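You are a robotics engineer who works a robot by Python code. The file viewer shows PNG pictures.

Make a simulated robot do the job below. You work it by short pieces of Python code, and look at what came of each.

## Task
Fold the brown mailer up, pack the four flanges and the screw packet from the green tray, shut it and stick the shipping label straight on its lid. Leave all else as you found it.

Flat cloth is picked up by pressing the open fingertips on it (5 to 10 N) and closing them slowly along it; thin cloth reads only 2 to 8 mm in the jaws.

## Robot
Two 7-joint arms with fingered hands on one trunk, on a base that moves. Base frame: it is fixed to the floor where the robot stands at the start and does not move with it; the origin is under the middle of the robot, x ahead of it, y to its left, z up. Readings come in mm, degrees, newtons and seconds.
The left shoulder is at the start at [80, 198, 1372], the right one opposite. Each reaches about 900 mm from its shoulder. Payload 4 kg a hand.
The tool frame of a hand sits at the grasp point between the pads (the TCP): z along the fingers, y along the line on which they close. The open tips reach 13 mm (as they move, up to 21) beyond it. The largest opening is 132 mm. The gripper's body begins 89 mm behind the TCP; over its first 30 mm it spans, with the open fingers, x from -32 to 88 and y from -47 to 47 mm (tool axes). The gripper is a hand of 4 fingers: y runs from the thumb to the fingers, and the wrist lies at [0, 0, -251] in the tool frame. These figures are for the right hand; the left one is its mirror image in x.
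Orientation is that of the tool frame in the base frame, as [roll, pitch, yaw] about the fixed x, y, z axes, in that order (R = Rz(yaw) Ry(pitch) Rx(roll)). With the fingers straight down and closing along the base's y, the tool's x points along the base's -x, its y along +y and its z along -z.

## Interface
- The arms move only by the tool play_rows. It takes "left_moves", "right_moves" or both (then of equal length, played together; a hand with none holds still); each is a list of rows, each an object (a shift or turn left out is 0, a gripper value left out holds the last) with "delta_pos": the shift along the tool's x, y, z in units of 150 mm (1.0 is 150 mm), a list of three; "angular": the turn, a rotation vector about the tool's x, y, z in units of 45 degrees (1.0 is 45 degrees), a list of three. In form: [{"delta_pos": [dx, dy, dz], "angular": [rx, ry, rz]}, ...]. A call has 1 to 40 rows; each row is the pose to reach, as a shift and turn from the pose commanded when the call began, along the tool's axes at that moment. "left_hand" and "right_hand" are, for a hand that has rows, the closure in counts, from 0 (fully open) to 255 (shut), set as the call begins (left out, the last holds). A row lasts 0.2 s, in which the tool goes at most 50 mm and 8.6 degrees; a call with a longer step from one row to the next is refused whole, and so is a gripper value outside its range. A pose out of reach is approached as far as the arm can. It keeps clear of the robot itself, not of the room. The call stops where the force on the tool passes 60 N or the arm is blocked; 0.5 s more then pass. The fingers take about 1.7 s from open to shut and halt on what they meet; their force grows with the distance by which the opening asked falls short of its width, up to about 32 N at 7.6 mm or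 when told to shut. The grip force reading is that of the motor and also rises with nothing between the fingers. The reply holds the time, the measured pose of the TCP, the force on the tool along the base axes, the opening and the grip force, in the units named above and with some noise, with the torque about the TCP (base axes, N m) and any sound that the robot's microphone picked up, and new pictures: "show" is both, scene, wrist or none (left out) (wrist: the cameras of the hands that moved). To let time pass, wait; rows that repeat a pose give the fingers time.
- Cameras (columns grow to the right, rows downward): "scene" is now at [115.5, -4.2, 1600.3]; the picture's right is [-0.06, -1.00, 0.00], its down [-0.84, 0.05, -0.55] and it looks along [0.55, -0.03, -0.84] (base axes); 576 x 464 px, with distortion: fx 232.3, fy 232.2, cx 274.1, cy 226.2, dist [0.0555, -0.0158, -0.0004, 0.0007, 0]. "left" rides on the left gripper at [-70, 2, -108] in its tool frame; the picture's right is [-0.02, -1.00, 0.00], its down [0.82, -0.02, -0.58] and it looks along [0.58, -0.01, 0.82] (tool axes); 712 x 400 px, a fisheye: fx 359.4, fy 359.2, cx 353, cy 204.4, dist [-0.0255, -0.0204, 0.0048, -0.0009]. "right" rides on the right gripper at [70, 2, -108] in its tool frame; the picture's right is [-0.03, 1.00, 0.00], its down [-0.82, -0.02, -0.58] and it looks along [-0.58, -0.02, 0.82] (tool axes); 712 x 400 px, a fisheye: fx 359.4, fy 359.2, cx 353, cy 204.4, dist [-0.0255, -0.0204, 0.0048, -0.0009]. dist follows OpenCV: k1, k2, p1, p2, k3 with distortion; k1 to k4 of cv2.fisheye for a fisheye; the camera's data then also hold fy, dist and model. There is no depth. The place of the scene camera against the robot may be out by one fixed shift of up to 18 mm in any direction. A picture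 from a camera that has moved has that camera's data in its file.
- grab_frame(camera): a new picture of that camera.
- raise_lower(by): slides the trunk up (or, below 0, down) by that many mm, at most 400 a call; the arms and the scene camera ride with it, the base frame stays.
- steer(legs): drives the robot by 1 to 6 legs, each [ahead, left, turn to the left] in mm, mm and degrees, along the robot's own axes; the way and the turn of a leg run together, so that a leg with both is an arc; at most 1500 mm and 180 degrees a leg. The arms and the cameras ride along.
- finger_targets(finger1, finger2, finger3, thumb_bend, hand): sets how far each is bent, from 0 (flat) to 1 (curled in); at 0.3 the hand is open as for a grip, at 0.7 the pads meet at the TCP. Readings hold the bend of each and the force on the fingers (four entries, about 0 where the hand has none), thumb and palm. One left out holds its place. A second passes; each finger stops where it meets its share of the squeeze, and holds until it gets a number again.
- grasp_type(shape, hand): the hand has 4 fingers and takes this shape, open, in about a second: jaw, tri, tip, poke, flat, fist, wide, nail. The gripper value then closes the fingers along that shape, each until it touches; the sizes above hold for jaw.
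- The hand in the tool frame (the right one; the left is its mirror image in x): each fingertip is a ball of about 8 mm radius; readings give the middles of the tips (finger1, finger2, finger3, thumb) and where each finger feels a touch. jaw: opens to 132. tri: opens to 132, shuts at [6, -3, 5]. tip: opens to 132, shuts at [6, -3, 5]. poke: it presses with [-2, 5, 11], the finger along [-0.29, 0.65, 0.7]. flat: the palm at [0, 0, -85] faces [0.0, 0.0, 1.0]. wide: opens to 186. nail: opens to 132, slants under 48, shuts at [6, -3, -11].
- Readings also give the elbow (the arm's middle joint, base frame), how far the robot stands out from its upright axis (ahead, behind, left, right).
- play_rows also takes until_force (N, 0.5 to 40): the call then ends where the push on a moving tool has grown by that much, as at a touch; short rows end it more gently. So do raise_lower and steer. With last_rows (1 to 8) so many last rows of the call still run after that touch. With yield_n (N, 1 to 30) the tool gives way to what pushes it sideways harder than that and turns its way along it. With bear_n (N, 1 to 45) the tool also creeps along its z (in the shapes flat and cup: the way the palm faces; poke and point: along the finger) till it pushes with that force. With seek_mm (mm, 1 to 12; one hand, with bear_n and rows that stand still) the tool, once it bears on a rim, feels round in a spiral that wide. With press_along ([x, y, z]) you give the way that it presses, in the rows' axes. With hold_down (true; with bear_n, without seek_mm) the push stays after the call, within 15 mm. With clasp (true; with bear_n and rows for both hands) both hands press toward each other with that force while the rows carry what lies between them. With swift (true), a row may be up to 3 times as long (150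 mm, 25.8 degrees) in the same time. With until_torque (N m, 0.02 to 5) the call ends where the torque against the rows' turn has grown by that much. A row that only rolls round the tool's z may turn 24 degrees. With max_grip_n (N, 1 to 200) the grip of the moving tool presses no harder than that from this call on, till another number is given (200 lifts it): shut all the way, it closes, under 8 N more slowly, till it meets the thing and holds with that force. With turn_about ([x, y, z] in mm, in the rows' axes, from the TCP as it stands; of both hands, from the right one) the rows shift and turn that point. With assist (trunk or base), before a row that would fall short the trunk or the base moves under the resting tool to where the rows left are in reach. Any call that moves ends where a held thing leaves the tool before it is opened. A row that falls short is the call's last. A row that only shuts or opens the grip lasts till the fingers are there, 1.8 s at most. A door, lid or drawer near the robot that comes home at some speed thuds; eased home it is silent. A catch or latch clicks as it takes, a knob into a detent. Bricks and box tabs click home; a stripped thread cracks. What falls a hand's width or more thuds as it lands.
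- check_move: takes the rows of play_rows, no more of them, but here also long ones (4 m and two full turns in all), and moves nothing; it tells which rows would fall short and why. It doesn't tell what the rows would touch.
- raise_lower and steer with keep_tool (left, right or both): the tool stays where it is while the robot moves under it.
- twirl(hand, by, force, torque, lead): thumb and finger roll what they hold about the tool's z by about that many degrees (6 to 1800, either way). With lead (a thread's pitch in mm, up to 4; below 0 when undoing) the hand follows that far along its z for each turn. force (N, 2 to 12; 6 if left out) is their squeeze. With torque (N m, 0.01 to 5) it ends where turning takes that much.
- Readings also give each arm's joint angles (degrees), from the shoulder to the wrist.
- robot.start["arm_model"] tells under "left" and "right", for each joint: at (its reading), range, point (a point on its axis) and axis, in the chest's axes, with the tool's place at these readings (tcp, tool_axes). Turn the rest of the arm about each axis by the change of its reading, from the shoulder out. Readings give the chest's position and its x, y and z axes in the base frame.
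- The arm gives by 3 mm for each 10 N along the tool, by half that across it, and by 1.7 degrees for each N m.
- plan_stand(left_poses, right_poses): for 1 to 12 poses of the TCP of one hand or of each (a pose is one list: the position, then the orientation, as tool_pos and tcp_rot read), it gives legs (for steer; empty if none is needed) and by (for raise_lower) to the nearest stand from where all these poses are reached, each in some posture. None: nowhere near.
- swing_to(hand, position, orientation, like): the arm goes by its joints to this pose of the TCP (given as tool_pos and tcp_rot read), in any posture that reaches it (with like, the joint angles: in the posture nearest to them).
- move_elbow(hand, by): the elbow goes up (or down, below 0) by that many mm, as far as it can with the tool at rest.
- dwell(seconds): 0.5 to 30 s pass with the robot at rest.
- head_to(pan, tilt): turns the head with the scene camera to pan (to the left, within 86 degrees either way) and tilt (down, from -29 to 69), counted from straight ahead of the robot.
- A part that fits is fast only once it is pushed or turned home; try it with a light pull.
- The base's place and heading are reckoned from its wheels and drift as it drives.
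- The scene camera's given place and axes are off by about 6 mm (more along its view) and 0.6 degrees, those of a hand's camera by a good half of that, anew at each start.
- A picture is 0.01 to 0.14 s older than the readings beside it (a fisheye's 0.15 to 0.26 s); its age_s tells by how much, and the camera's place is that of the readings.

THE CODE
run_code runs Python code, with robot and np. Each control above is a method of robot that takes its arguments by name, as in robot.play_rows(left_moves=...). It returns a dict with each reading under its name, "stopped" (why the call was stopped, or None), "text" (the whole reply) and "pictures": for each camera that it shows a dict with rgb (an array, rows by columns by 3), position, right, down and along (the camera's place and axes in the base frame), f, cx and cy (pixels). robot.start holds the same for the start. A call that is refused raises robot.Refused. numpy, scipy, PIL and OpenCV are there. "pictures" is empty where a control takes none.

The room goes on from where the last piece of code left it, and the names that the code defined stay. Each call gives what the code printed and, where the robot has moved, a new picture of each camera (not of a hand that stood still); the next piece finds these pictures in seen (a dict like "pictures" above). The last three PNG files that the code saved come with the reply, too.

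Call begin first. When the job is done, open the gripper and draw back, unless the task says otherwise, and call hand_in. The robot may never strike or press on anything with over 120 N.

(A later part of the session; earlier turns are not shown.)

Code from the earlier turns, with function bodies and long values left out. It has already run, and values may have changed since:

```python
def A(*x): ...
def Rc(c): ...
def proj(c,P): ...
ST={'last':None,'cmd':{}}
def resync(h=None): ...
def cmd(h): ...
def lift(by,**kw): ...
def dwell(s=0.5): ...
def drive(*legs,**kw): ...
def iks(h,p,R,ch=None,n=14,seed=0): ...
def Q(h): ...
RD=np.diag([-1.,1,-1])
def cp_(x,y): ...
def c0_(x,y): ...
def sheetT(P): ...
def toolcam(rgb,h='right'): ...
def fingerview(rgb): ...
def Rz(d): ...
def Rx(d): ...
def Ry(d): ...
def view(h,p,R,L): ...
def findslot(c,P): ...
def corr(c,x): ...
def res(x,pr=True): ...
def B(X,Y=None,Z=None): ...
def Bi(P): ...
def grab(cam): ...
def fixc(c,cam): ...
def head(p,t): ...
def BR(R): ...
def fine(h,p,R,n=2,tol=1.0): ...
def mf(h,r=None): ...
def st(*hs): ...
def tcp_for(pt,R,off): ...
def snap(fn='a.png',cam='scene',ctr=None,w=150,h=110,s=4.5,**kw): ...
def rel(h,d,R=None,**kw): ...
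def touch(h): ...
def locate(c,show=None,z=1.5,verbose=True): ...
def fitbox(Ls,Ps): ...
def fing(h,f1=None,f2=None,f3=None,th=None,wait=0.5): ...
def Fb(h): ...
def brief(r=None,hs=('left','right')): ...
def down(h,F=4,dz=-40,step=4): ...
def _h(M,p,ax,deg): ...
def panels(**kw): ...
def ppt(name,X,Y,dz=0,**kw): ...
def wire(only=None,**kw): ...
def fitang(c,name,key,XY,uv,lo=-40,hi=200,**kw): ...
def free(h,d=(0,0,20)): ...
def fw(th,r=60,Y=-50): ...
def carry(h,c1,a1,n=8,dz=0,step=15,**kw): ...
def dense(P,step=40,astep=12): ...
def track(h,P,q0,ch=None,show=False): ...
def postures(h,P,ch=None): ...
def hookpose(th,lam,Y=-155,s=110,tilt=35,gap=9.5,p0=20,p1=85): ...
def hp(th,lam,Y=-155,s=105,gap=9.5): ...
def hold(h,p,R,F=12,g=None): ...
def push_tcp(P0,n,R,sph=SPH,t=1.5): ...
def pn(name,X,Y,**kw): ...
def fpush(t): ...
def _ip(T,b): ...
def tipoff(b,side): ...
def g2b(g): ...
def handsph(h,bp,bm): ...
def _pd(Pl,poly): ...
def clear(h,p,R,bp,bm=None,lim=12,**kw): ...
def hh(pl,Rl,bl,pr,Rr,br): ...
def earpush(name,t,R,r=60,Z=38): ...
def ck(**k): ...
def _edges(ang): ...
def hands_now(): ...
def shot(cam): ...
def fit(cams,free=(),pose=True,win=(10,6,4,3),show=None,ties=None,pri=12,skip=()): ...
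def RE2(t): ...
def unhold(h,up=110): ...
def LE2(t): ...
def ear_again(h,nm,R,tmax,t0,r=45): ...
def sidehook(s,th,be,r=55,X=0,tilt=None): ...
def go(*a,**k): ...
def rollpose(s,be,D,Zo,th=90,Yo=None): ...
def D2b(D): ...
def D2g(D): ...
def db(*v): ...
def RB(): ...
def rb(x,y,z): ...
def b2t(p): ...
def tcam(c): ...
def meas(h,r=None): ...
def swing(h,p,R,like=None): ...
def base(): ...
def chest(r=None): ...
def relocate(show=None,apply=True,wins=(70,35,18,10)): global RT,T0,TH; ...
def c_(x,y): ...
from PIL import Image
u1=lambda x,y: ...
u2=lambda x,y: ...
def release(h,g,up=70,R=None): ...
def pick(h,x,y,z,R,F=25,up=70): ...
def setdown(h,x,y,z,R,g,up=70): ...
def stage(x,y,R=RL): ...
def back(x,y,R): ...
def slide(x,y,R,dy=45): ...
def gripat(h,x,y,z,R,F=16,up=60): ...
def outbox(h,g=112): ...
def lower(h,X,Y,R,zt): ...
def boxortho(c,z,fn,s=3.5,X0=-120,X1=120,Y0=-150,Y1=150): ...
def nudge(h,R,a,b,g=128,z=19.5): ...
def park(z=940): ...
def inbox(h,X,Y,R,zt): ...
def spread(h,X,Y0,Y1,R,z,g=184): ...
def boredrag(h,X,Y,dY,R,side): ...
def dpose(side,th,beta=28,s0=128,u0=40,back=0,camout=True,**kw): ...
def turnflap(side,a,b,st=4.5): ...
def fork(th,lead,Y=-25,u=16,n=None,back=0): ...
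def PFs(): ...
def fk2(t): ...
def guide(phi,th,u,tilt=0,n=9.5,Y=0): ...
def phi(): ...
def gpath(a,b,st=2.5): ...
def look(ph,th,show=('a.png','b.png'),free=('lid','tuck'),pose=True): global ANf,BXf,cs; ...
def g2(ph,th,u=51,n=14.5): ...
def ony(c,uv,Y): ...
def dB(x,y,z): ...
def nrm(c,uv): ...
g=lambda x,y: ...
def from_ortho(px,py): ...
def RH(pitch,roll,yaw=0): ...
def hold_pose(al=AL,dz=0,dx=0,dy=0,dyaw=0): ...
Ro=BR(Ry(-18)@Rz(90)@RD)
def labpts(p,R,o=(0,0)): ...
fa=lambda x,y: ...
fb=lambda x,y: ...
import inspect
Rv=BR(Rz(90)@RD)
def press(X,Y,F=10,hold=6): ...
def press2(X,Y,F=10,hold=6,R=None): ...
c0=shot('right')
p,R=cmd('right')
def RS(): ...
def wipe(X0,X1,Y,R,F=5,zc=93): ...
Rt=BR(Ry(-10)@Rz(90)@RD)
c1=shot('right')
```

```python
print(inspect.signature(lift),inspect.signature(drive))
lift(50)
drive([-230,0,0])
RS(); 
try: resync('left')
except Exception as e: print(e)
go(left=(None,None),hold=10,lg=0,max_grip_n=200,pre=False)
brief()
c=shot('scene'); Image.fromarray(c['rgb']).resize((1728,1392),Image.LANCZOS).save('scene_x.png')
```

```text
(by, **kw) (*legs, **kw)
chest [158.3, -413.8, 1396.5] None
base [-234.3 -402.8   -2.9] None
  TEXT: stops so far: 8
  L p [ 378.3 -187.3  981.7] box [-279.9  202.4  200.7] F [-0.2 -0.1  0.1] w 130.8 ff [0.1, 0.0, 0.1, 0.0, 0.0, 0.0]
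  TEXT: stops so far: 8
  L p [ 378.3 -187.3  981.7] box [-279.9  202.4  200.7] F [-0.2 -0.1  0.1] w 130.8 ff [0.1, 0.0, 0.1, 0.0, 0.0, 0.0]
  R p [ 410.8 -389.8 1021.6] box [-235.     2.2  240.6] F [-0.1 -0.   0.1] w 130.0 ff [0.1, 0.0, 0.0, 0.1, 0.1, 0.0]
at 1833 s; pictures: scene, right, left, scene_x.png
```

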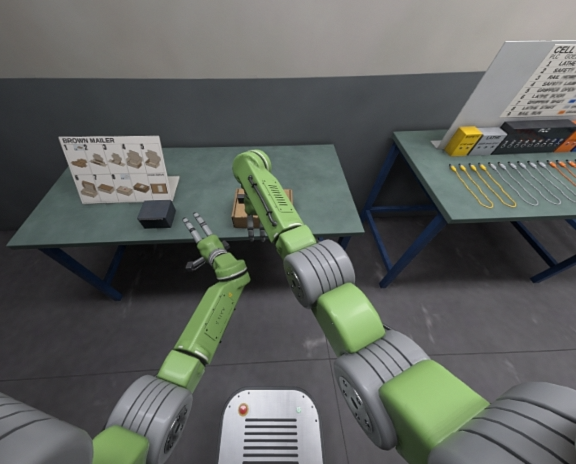

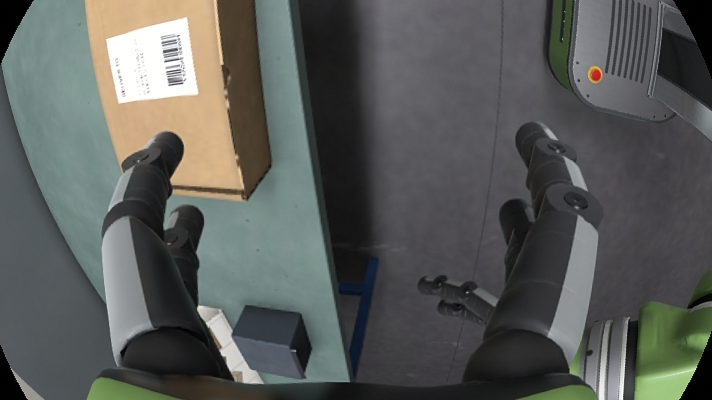

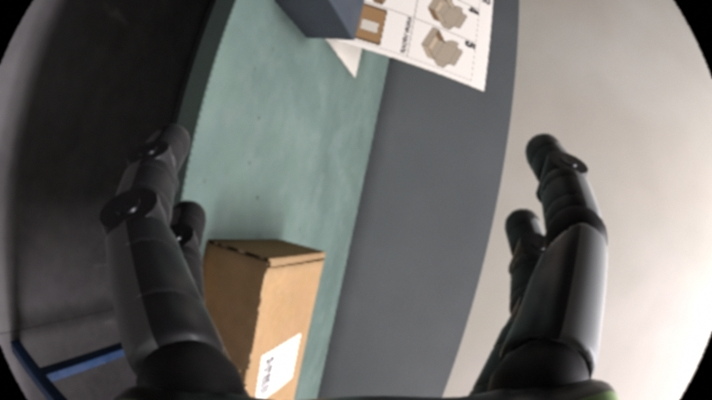

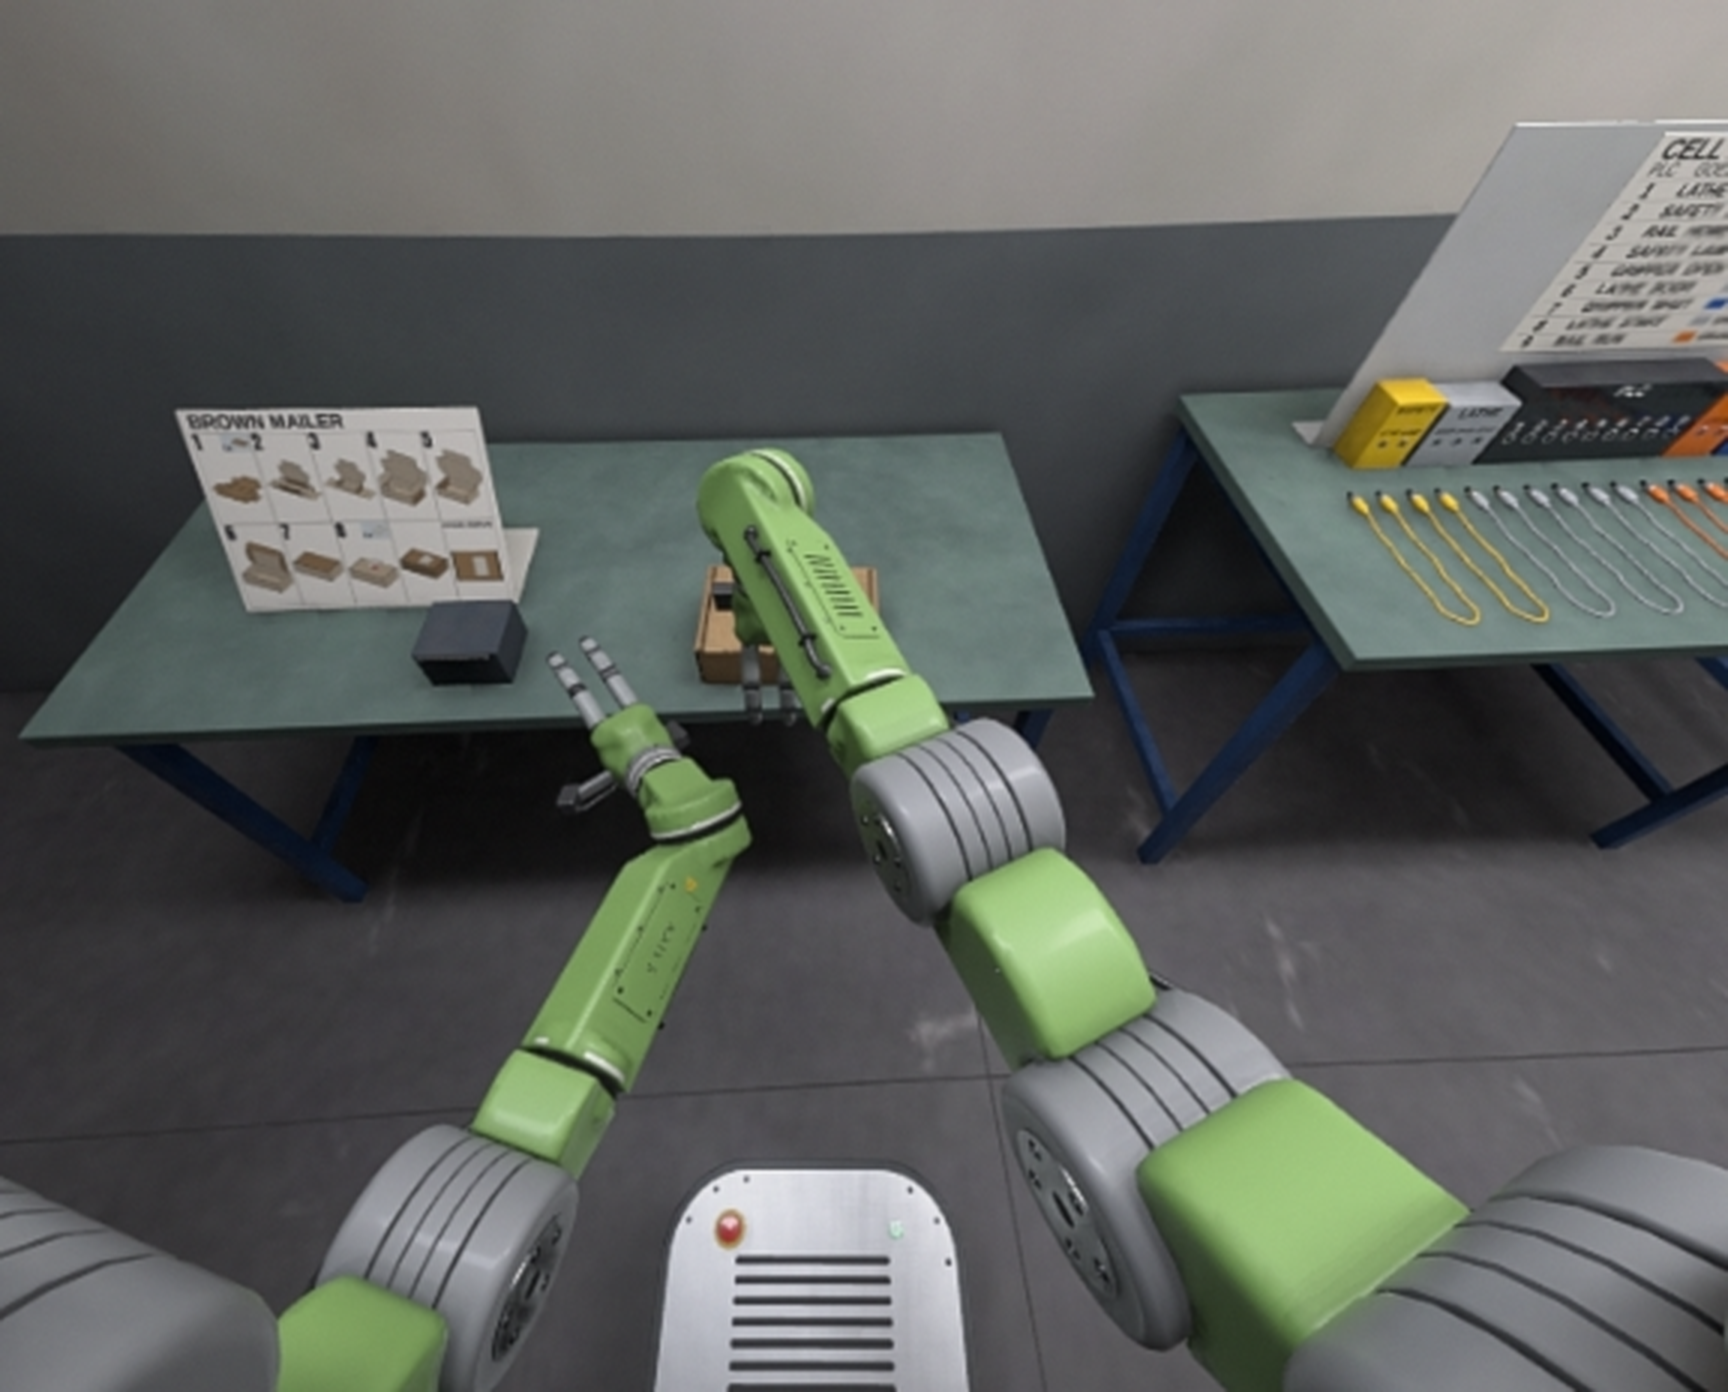

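```python
RS(); p,R=cmd('right')
tgt=(p+A(-10,-220,-40),R)
if ck(right=[tgt]):
    go(right=tgt,step=25)
dwell(15)
c=shot('scene')
uv=proj(c,B(0,0,50)[None])[0]; print(uv)
u,v=map(int,uv)
Image.fromarray(c['rgb'][v-50:v+50,u-70:u+70]).resize((1120,800),Image.LANCZOS).save('scene_c.png')
c1=shot('right'); boxortho(c1,80,'o1.png')
Image.fromarray(c1['rgb']).resize((1424,800),Image.LANCZOS).save('right_x.png')
```

```text
['every row is in reach']
  TEXT: stops so far: 8
  R p [ 399.6 -609.4  982.5] box [-232.7 -217.7  201.5] F [ 0.7 -0.6 -0.3] w 130.0 ff [0.1, 0.0, 0.0, 0.1, 0.0, 0.0]
[263.1 205.5]
at 1850 s; pictures: scene, right, scene_c.png, o1.png, right_x.png
```

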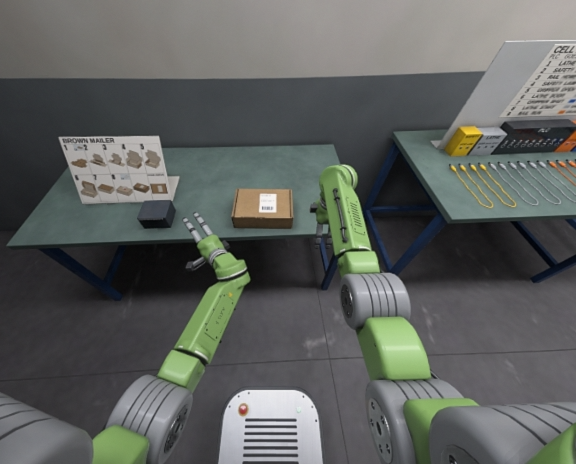

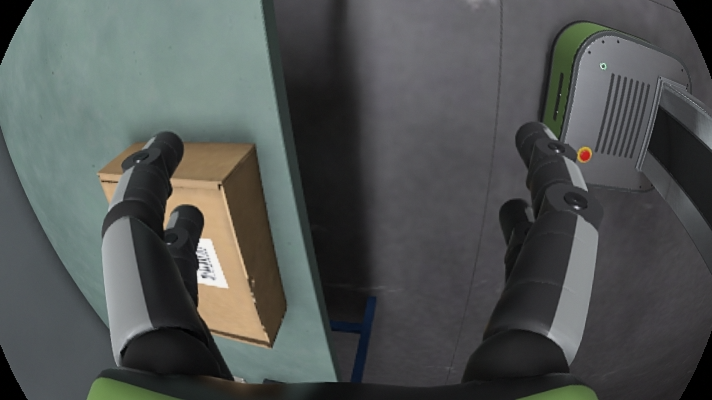

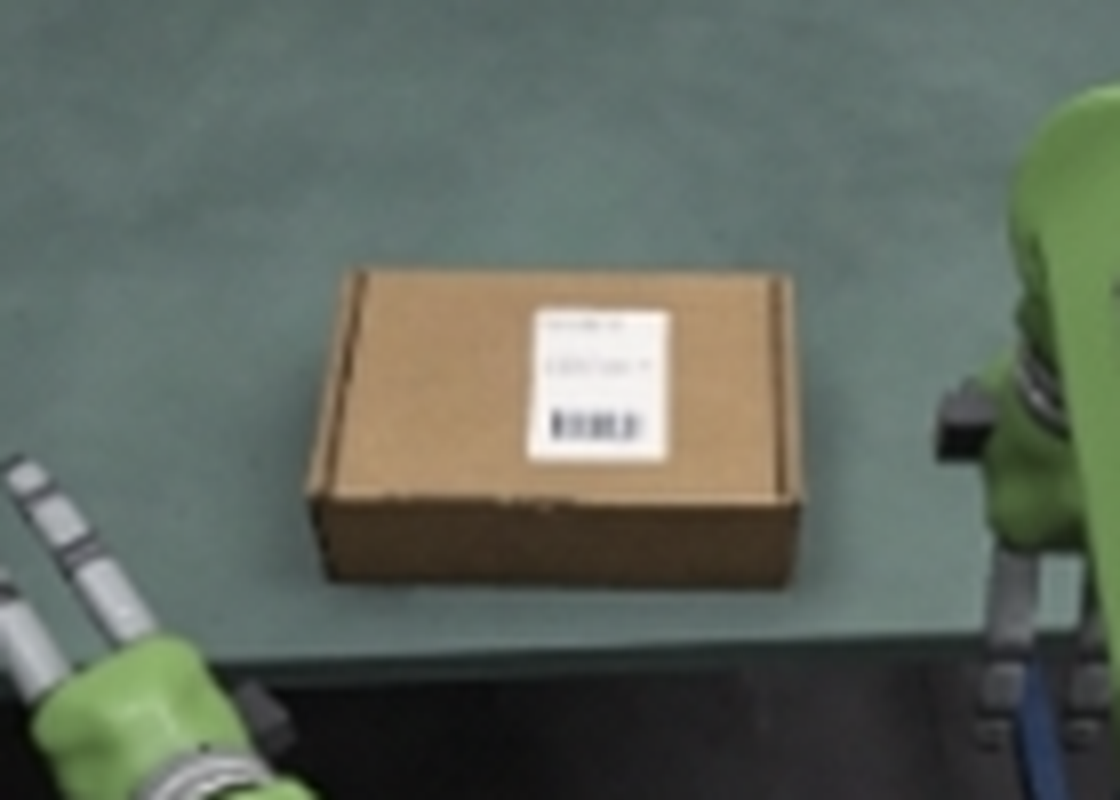

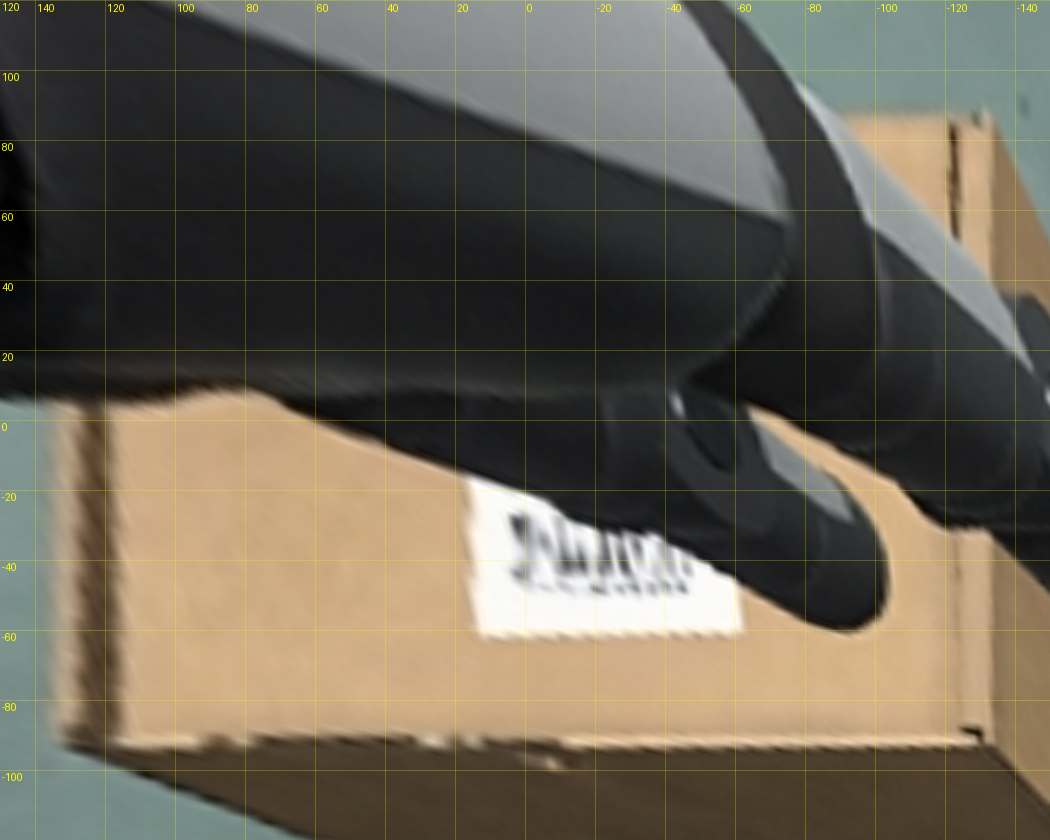

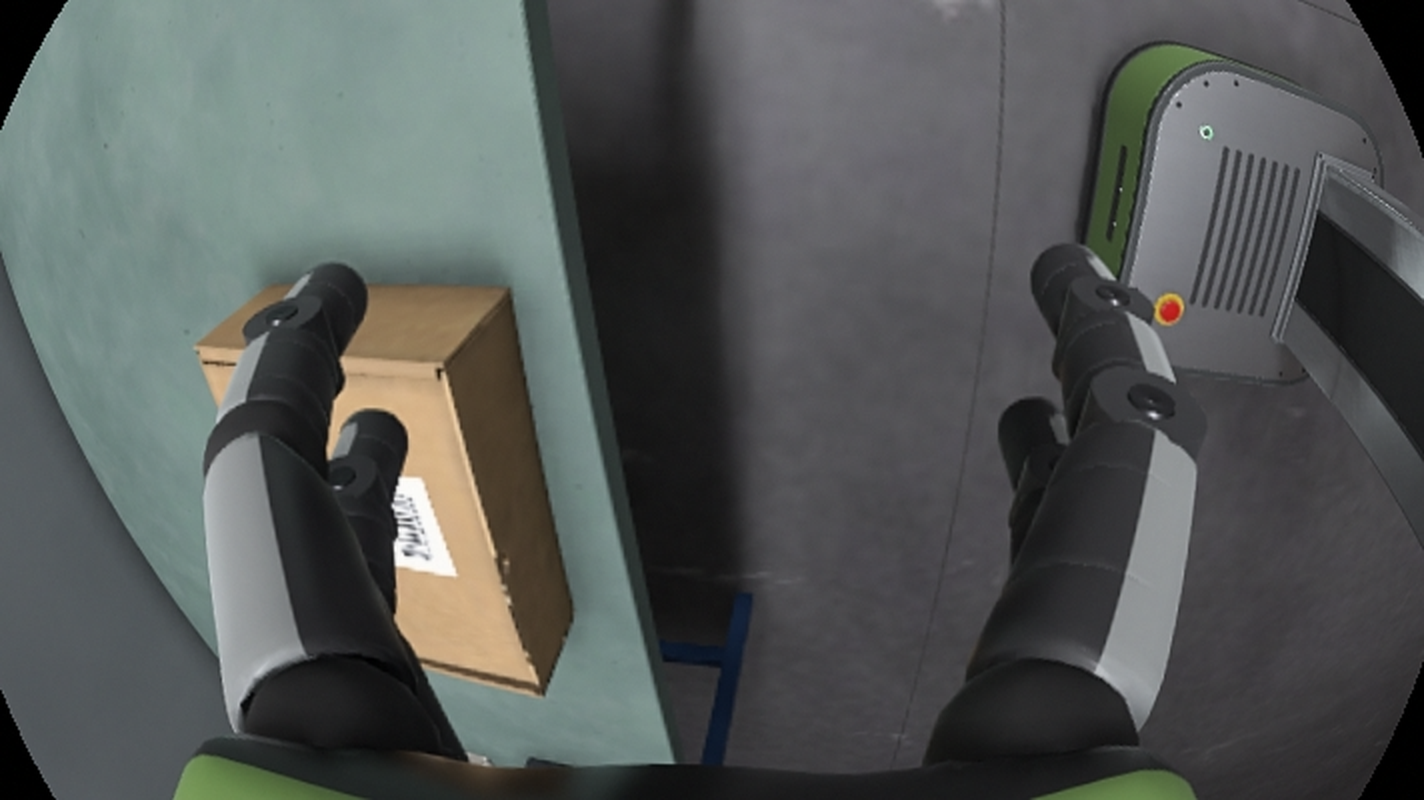

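```python
for i,(pan,tilt) in enumerate([(60,45),(-60,45)]):
    r=robot.head_to(pan=pan,tilt=tilt)
    Image.fromarray(r['pictures']['scene']['rgb']).resize((1152,928),Image.LANCZOS).save('look%d.png'%i)
r=robot.head_to(pan=0,tilt=45)
Image.fromarray(robot.start['pictures']['scene']['rgb']).resize((1152,928),Image.LANCZOS).save('start.png')
```

```text
at 1856 s; pictures: scene, look0.png, look1.png, start.png
```

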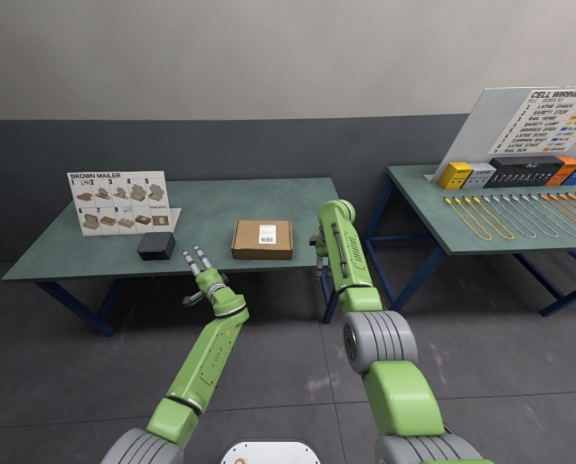

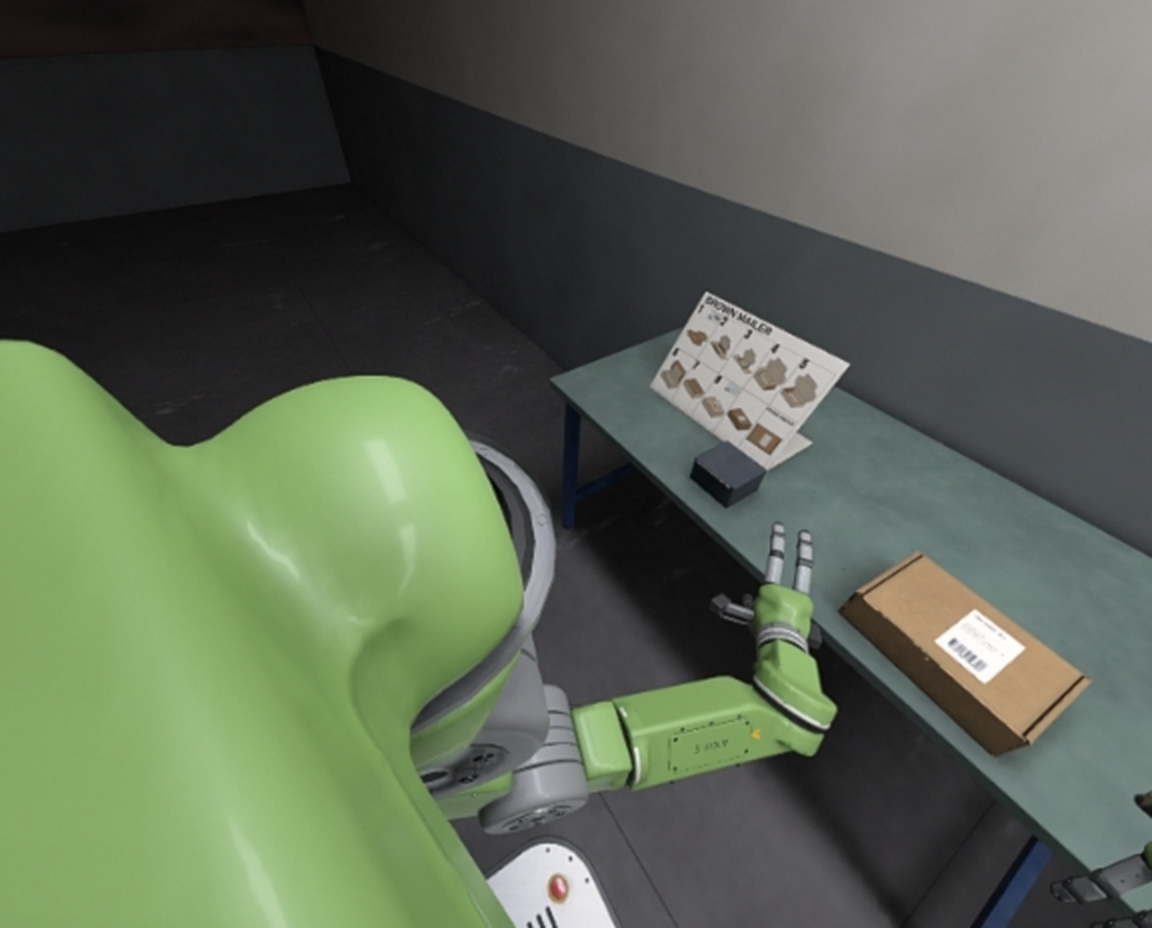

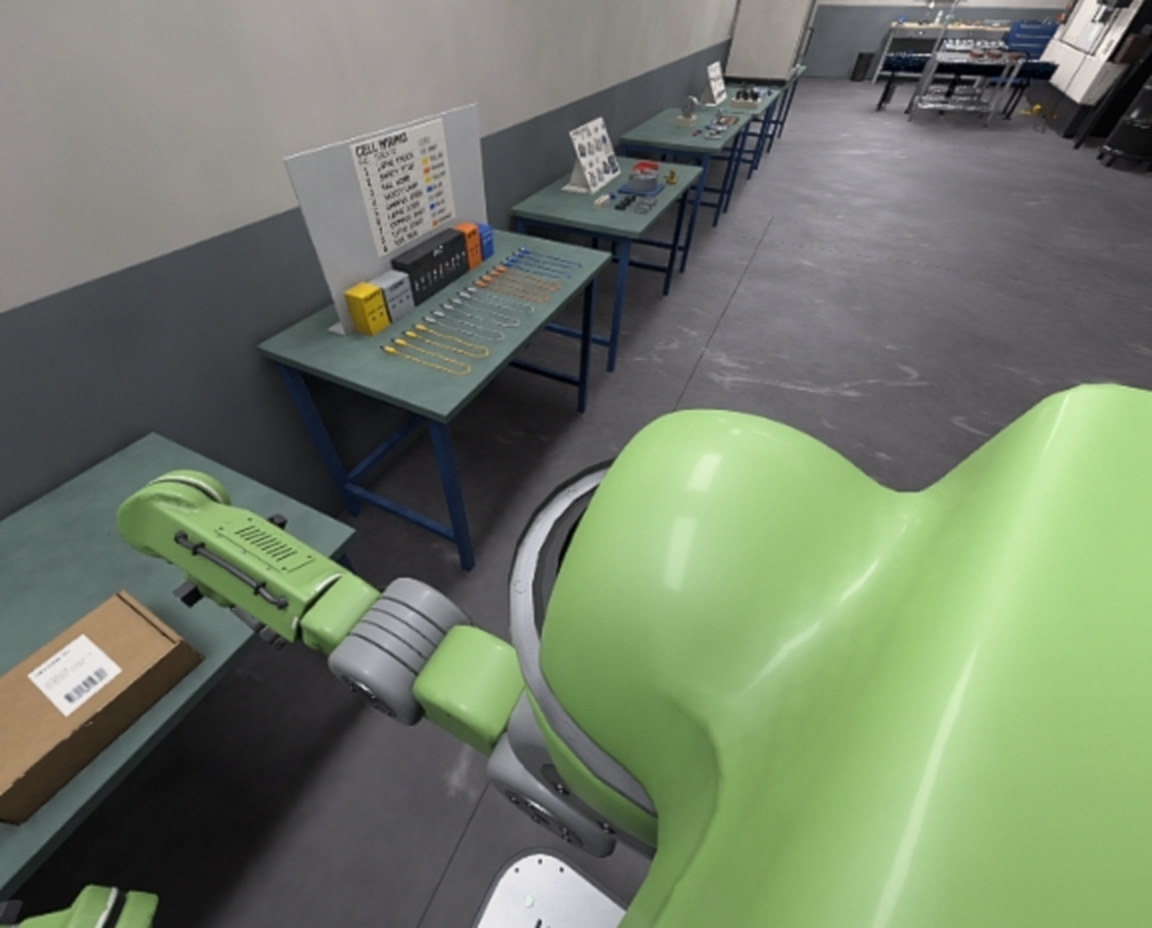

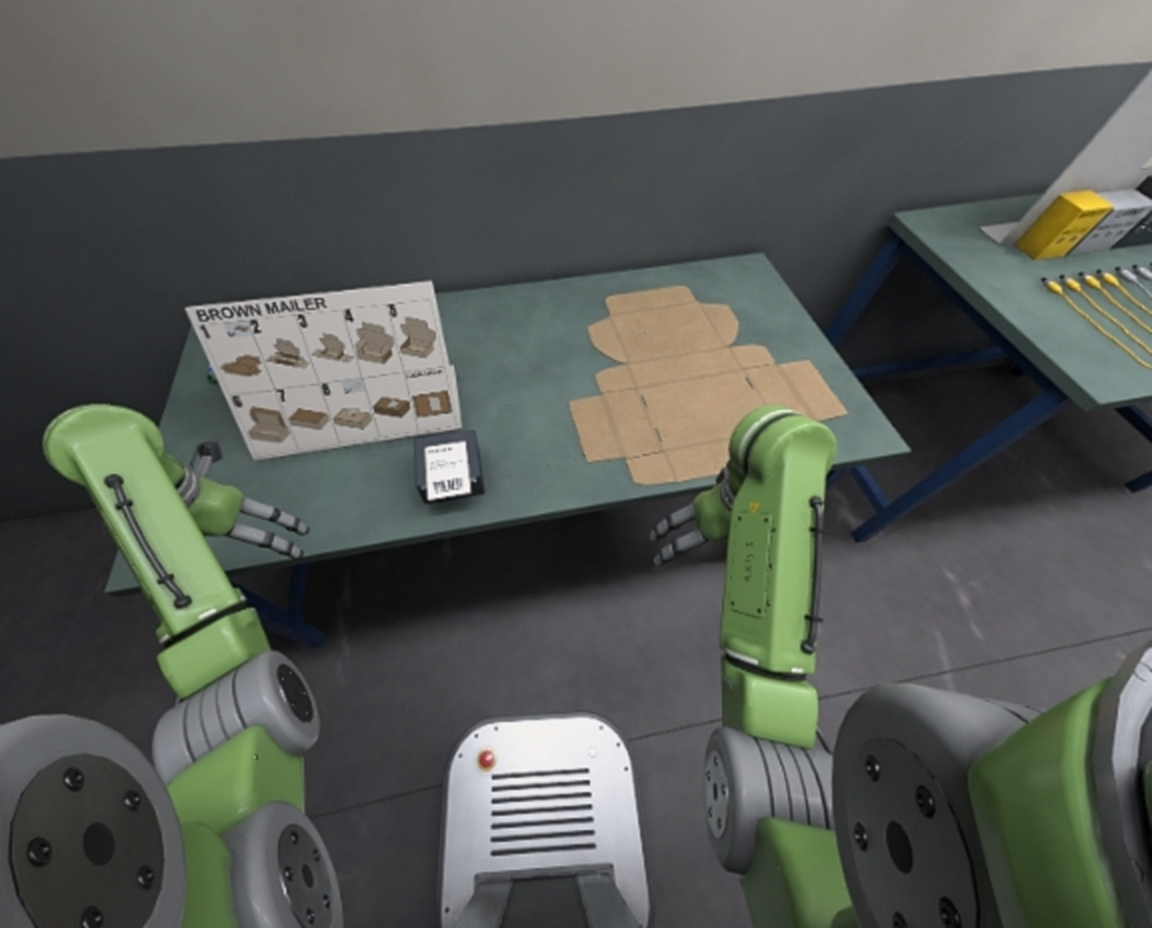

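Request:
hand_in()

```text
Handed in.
```

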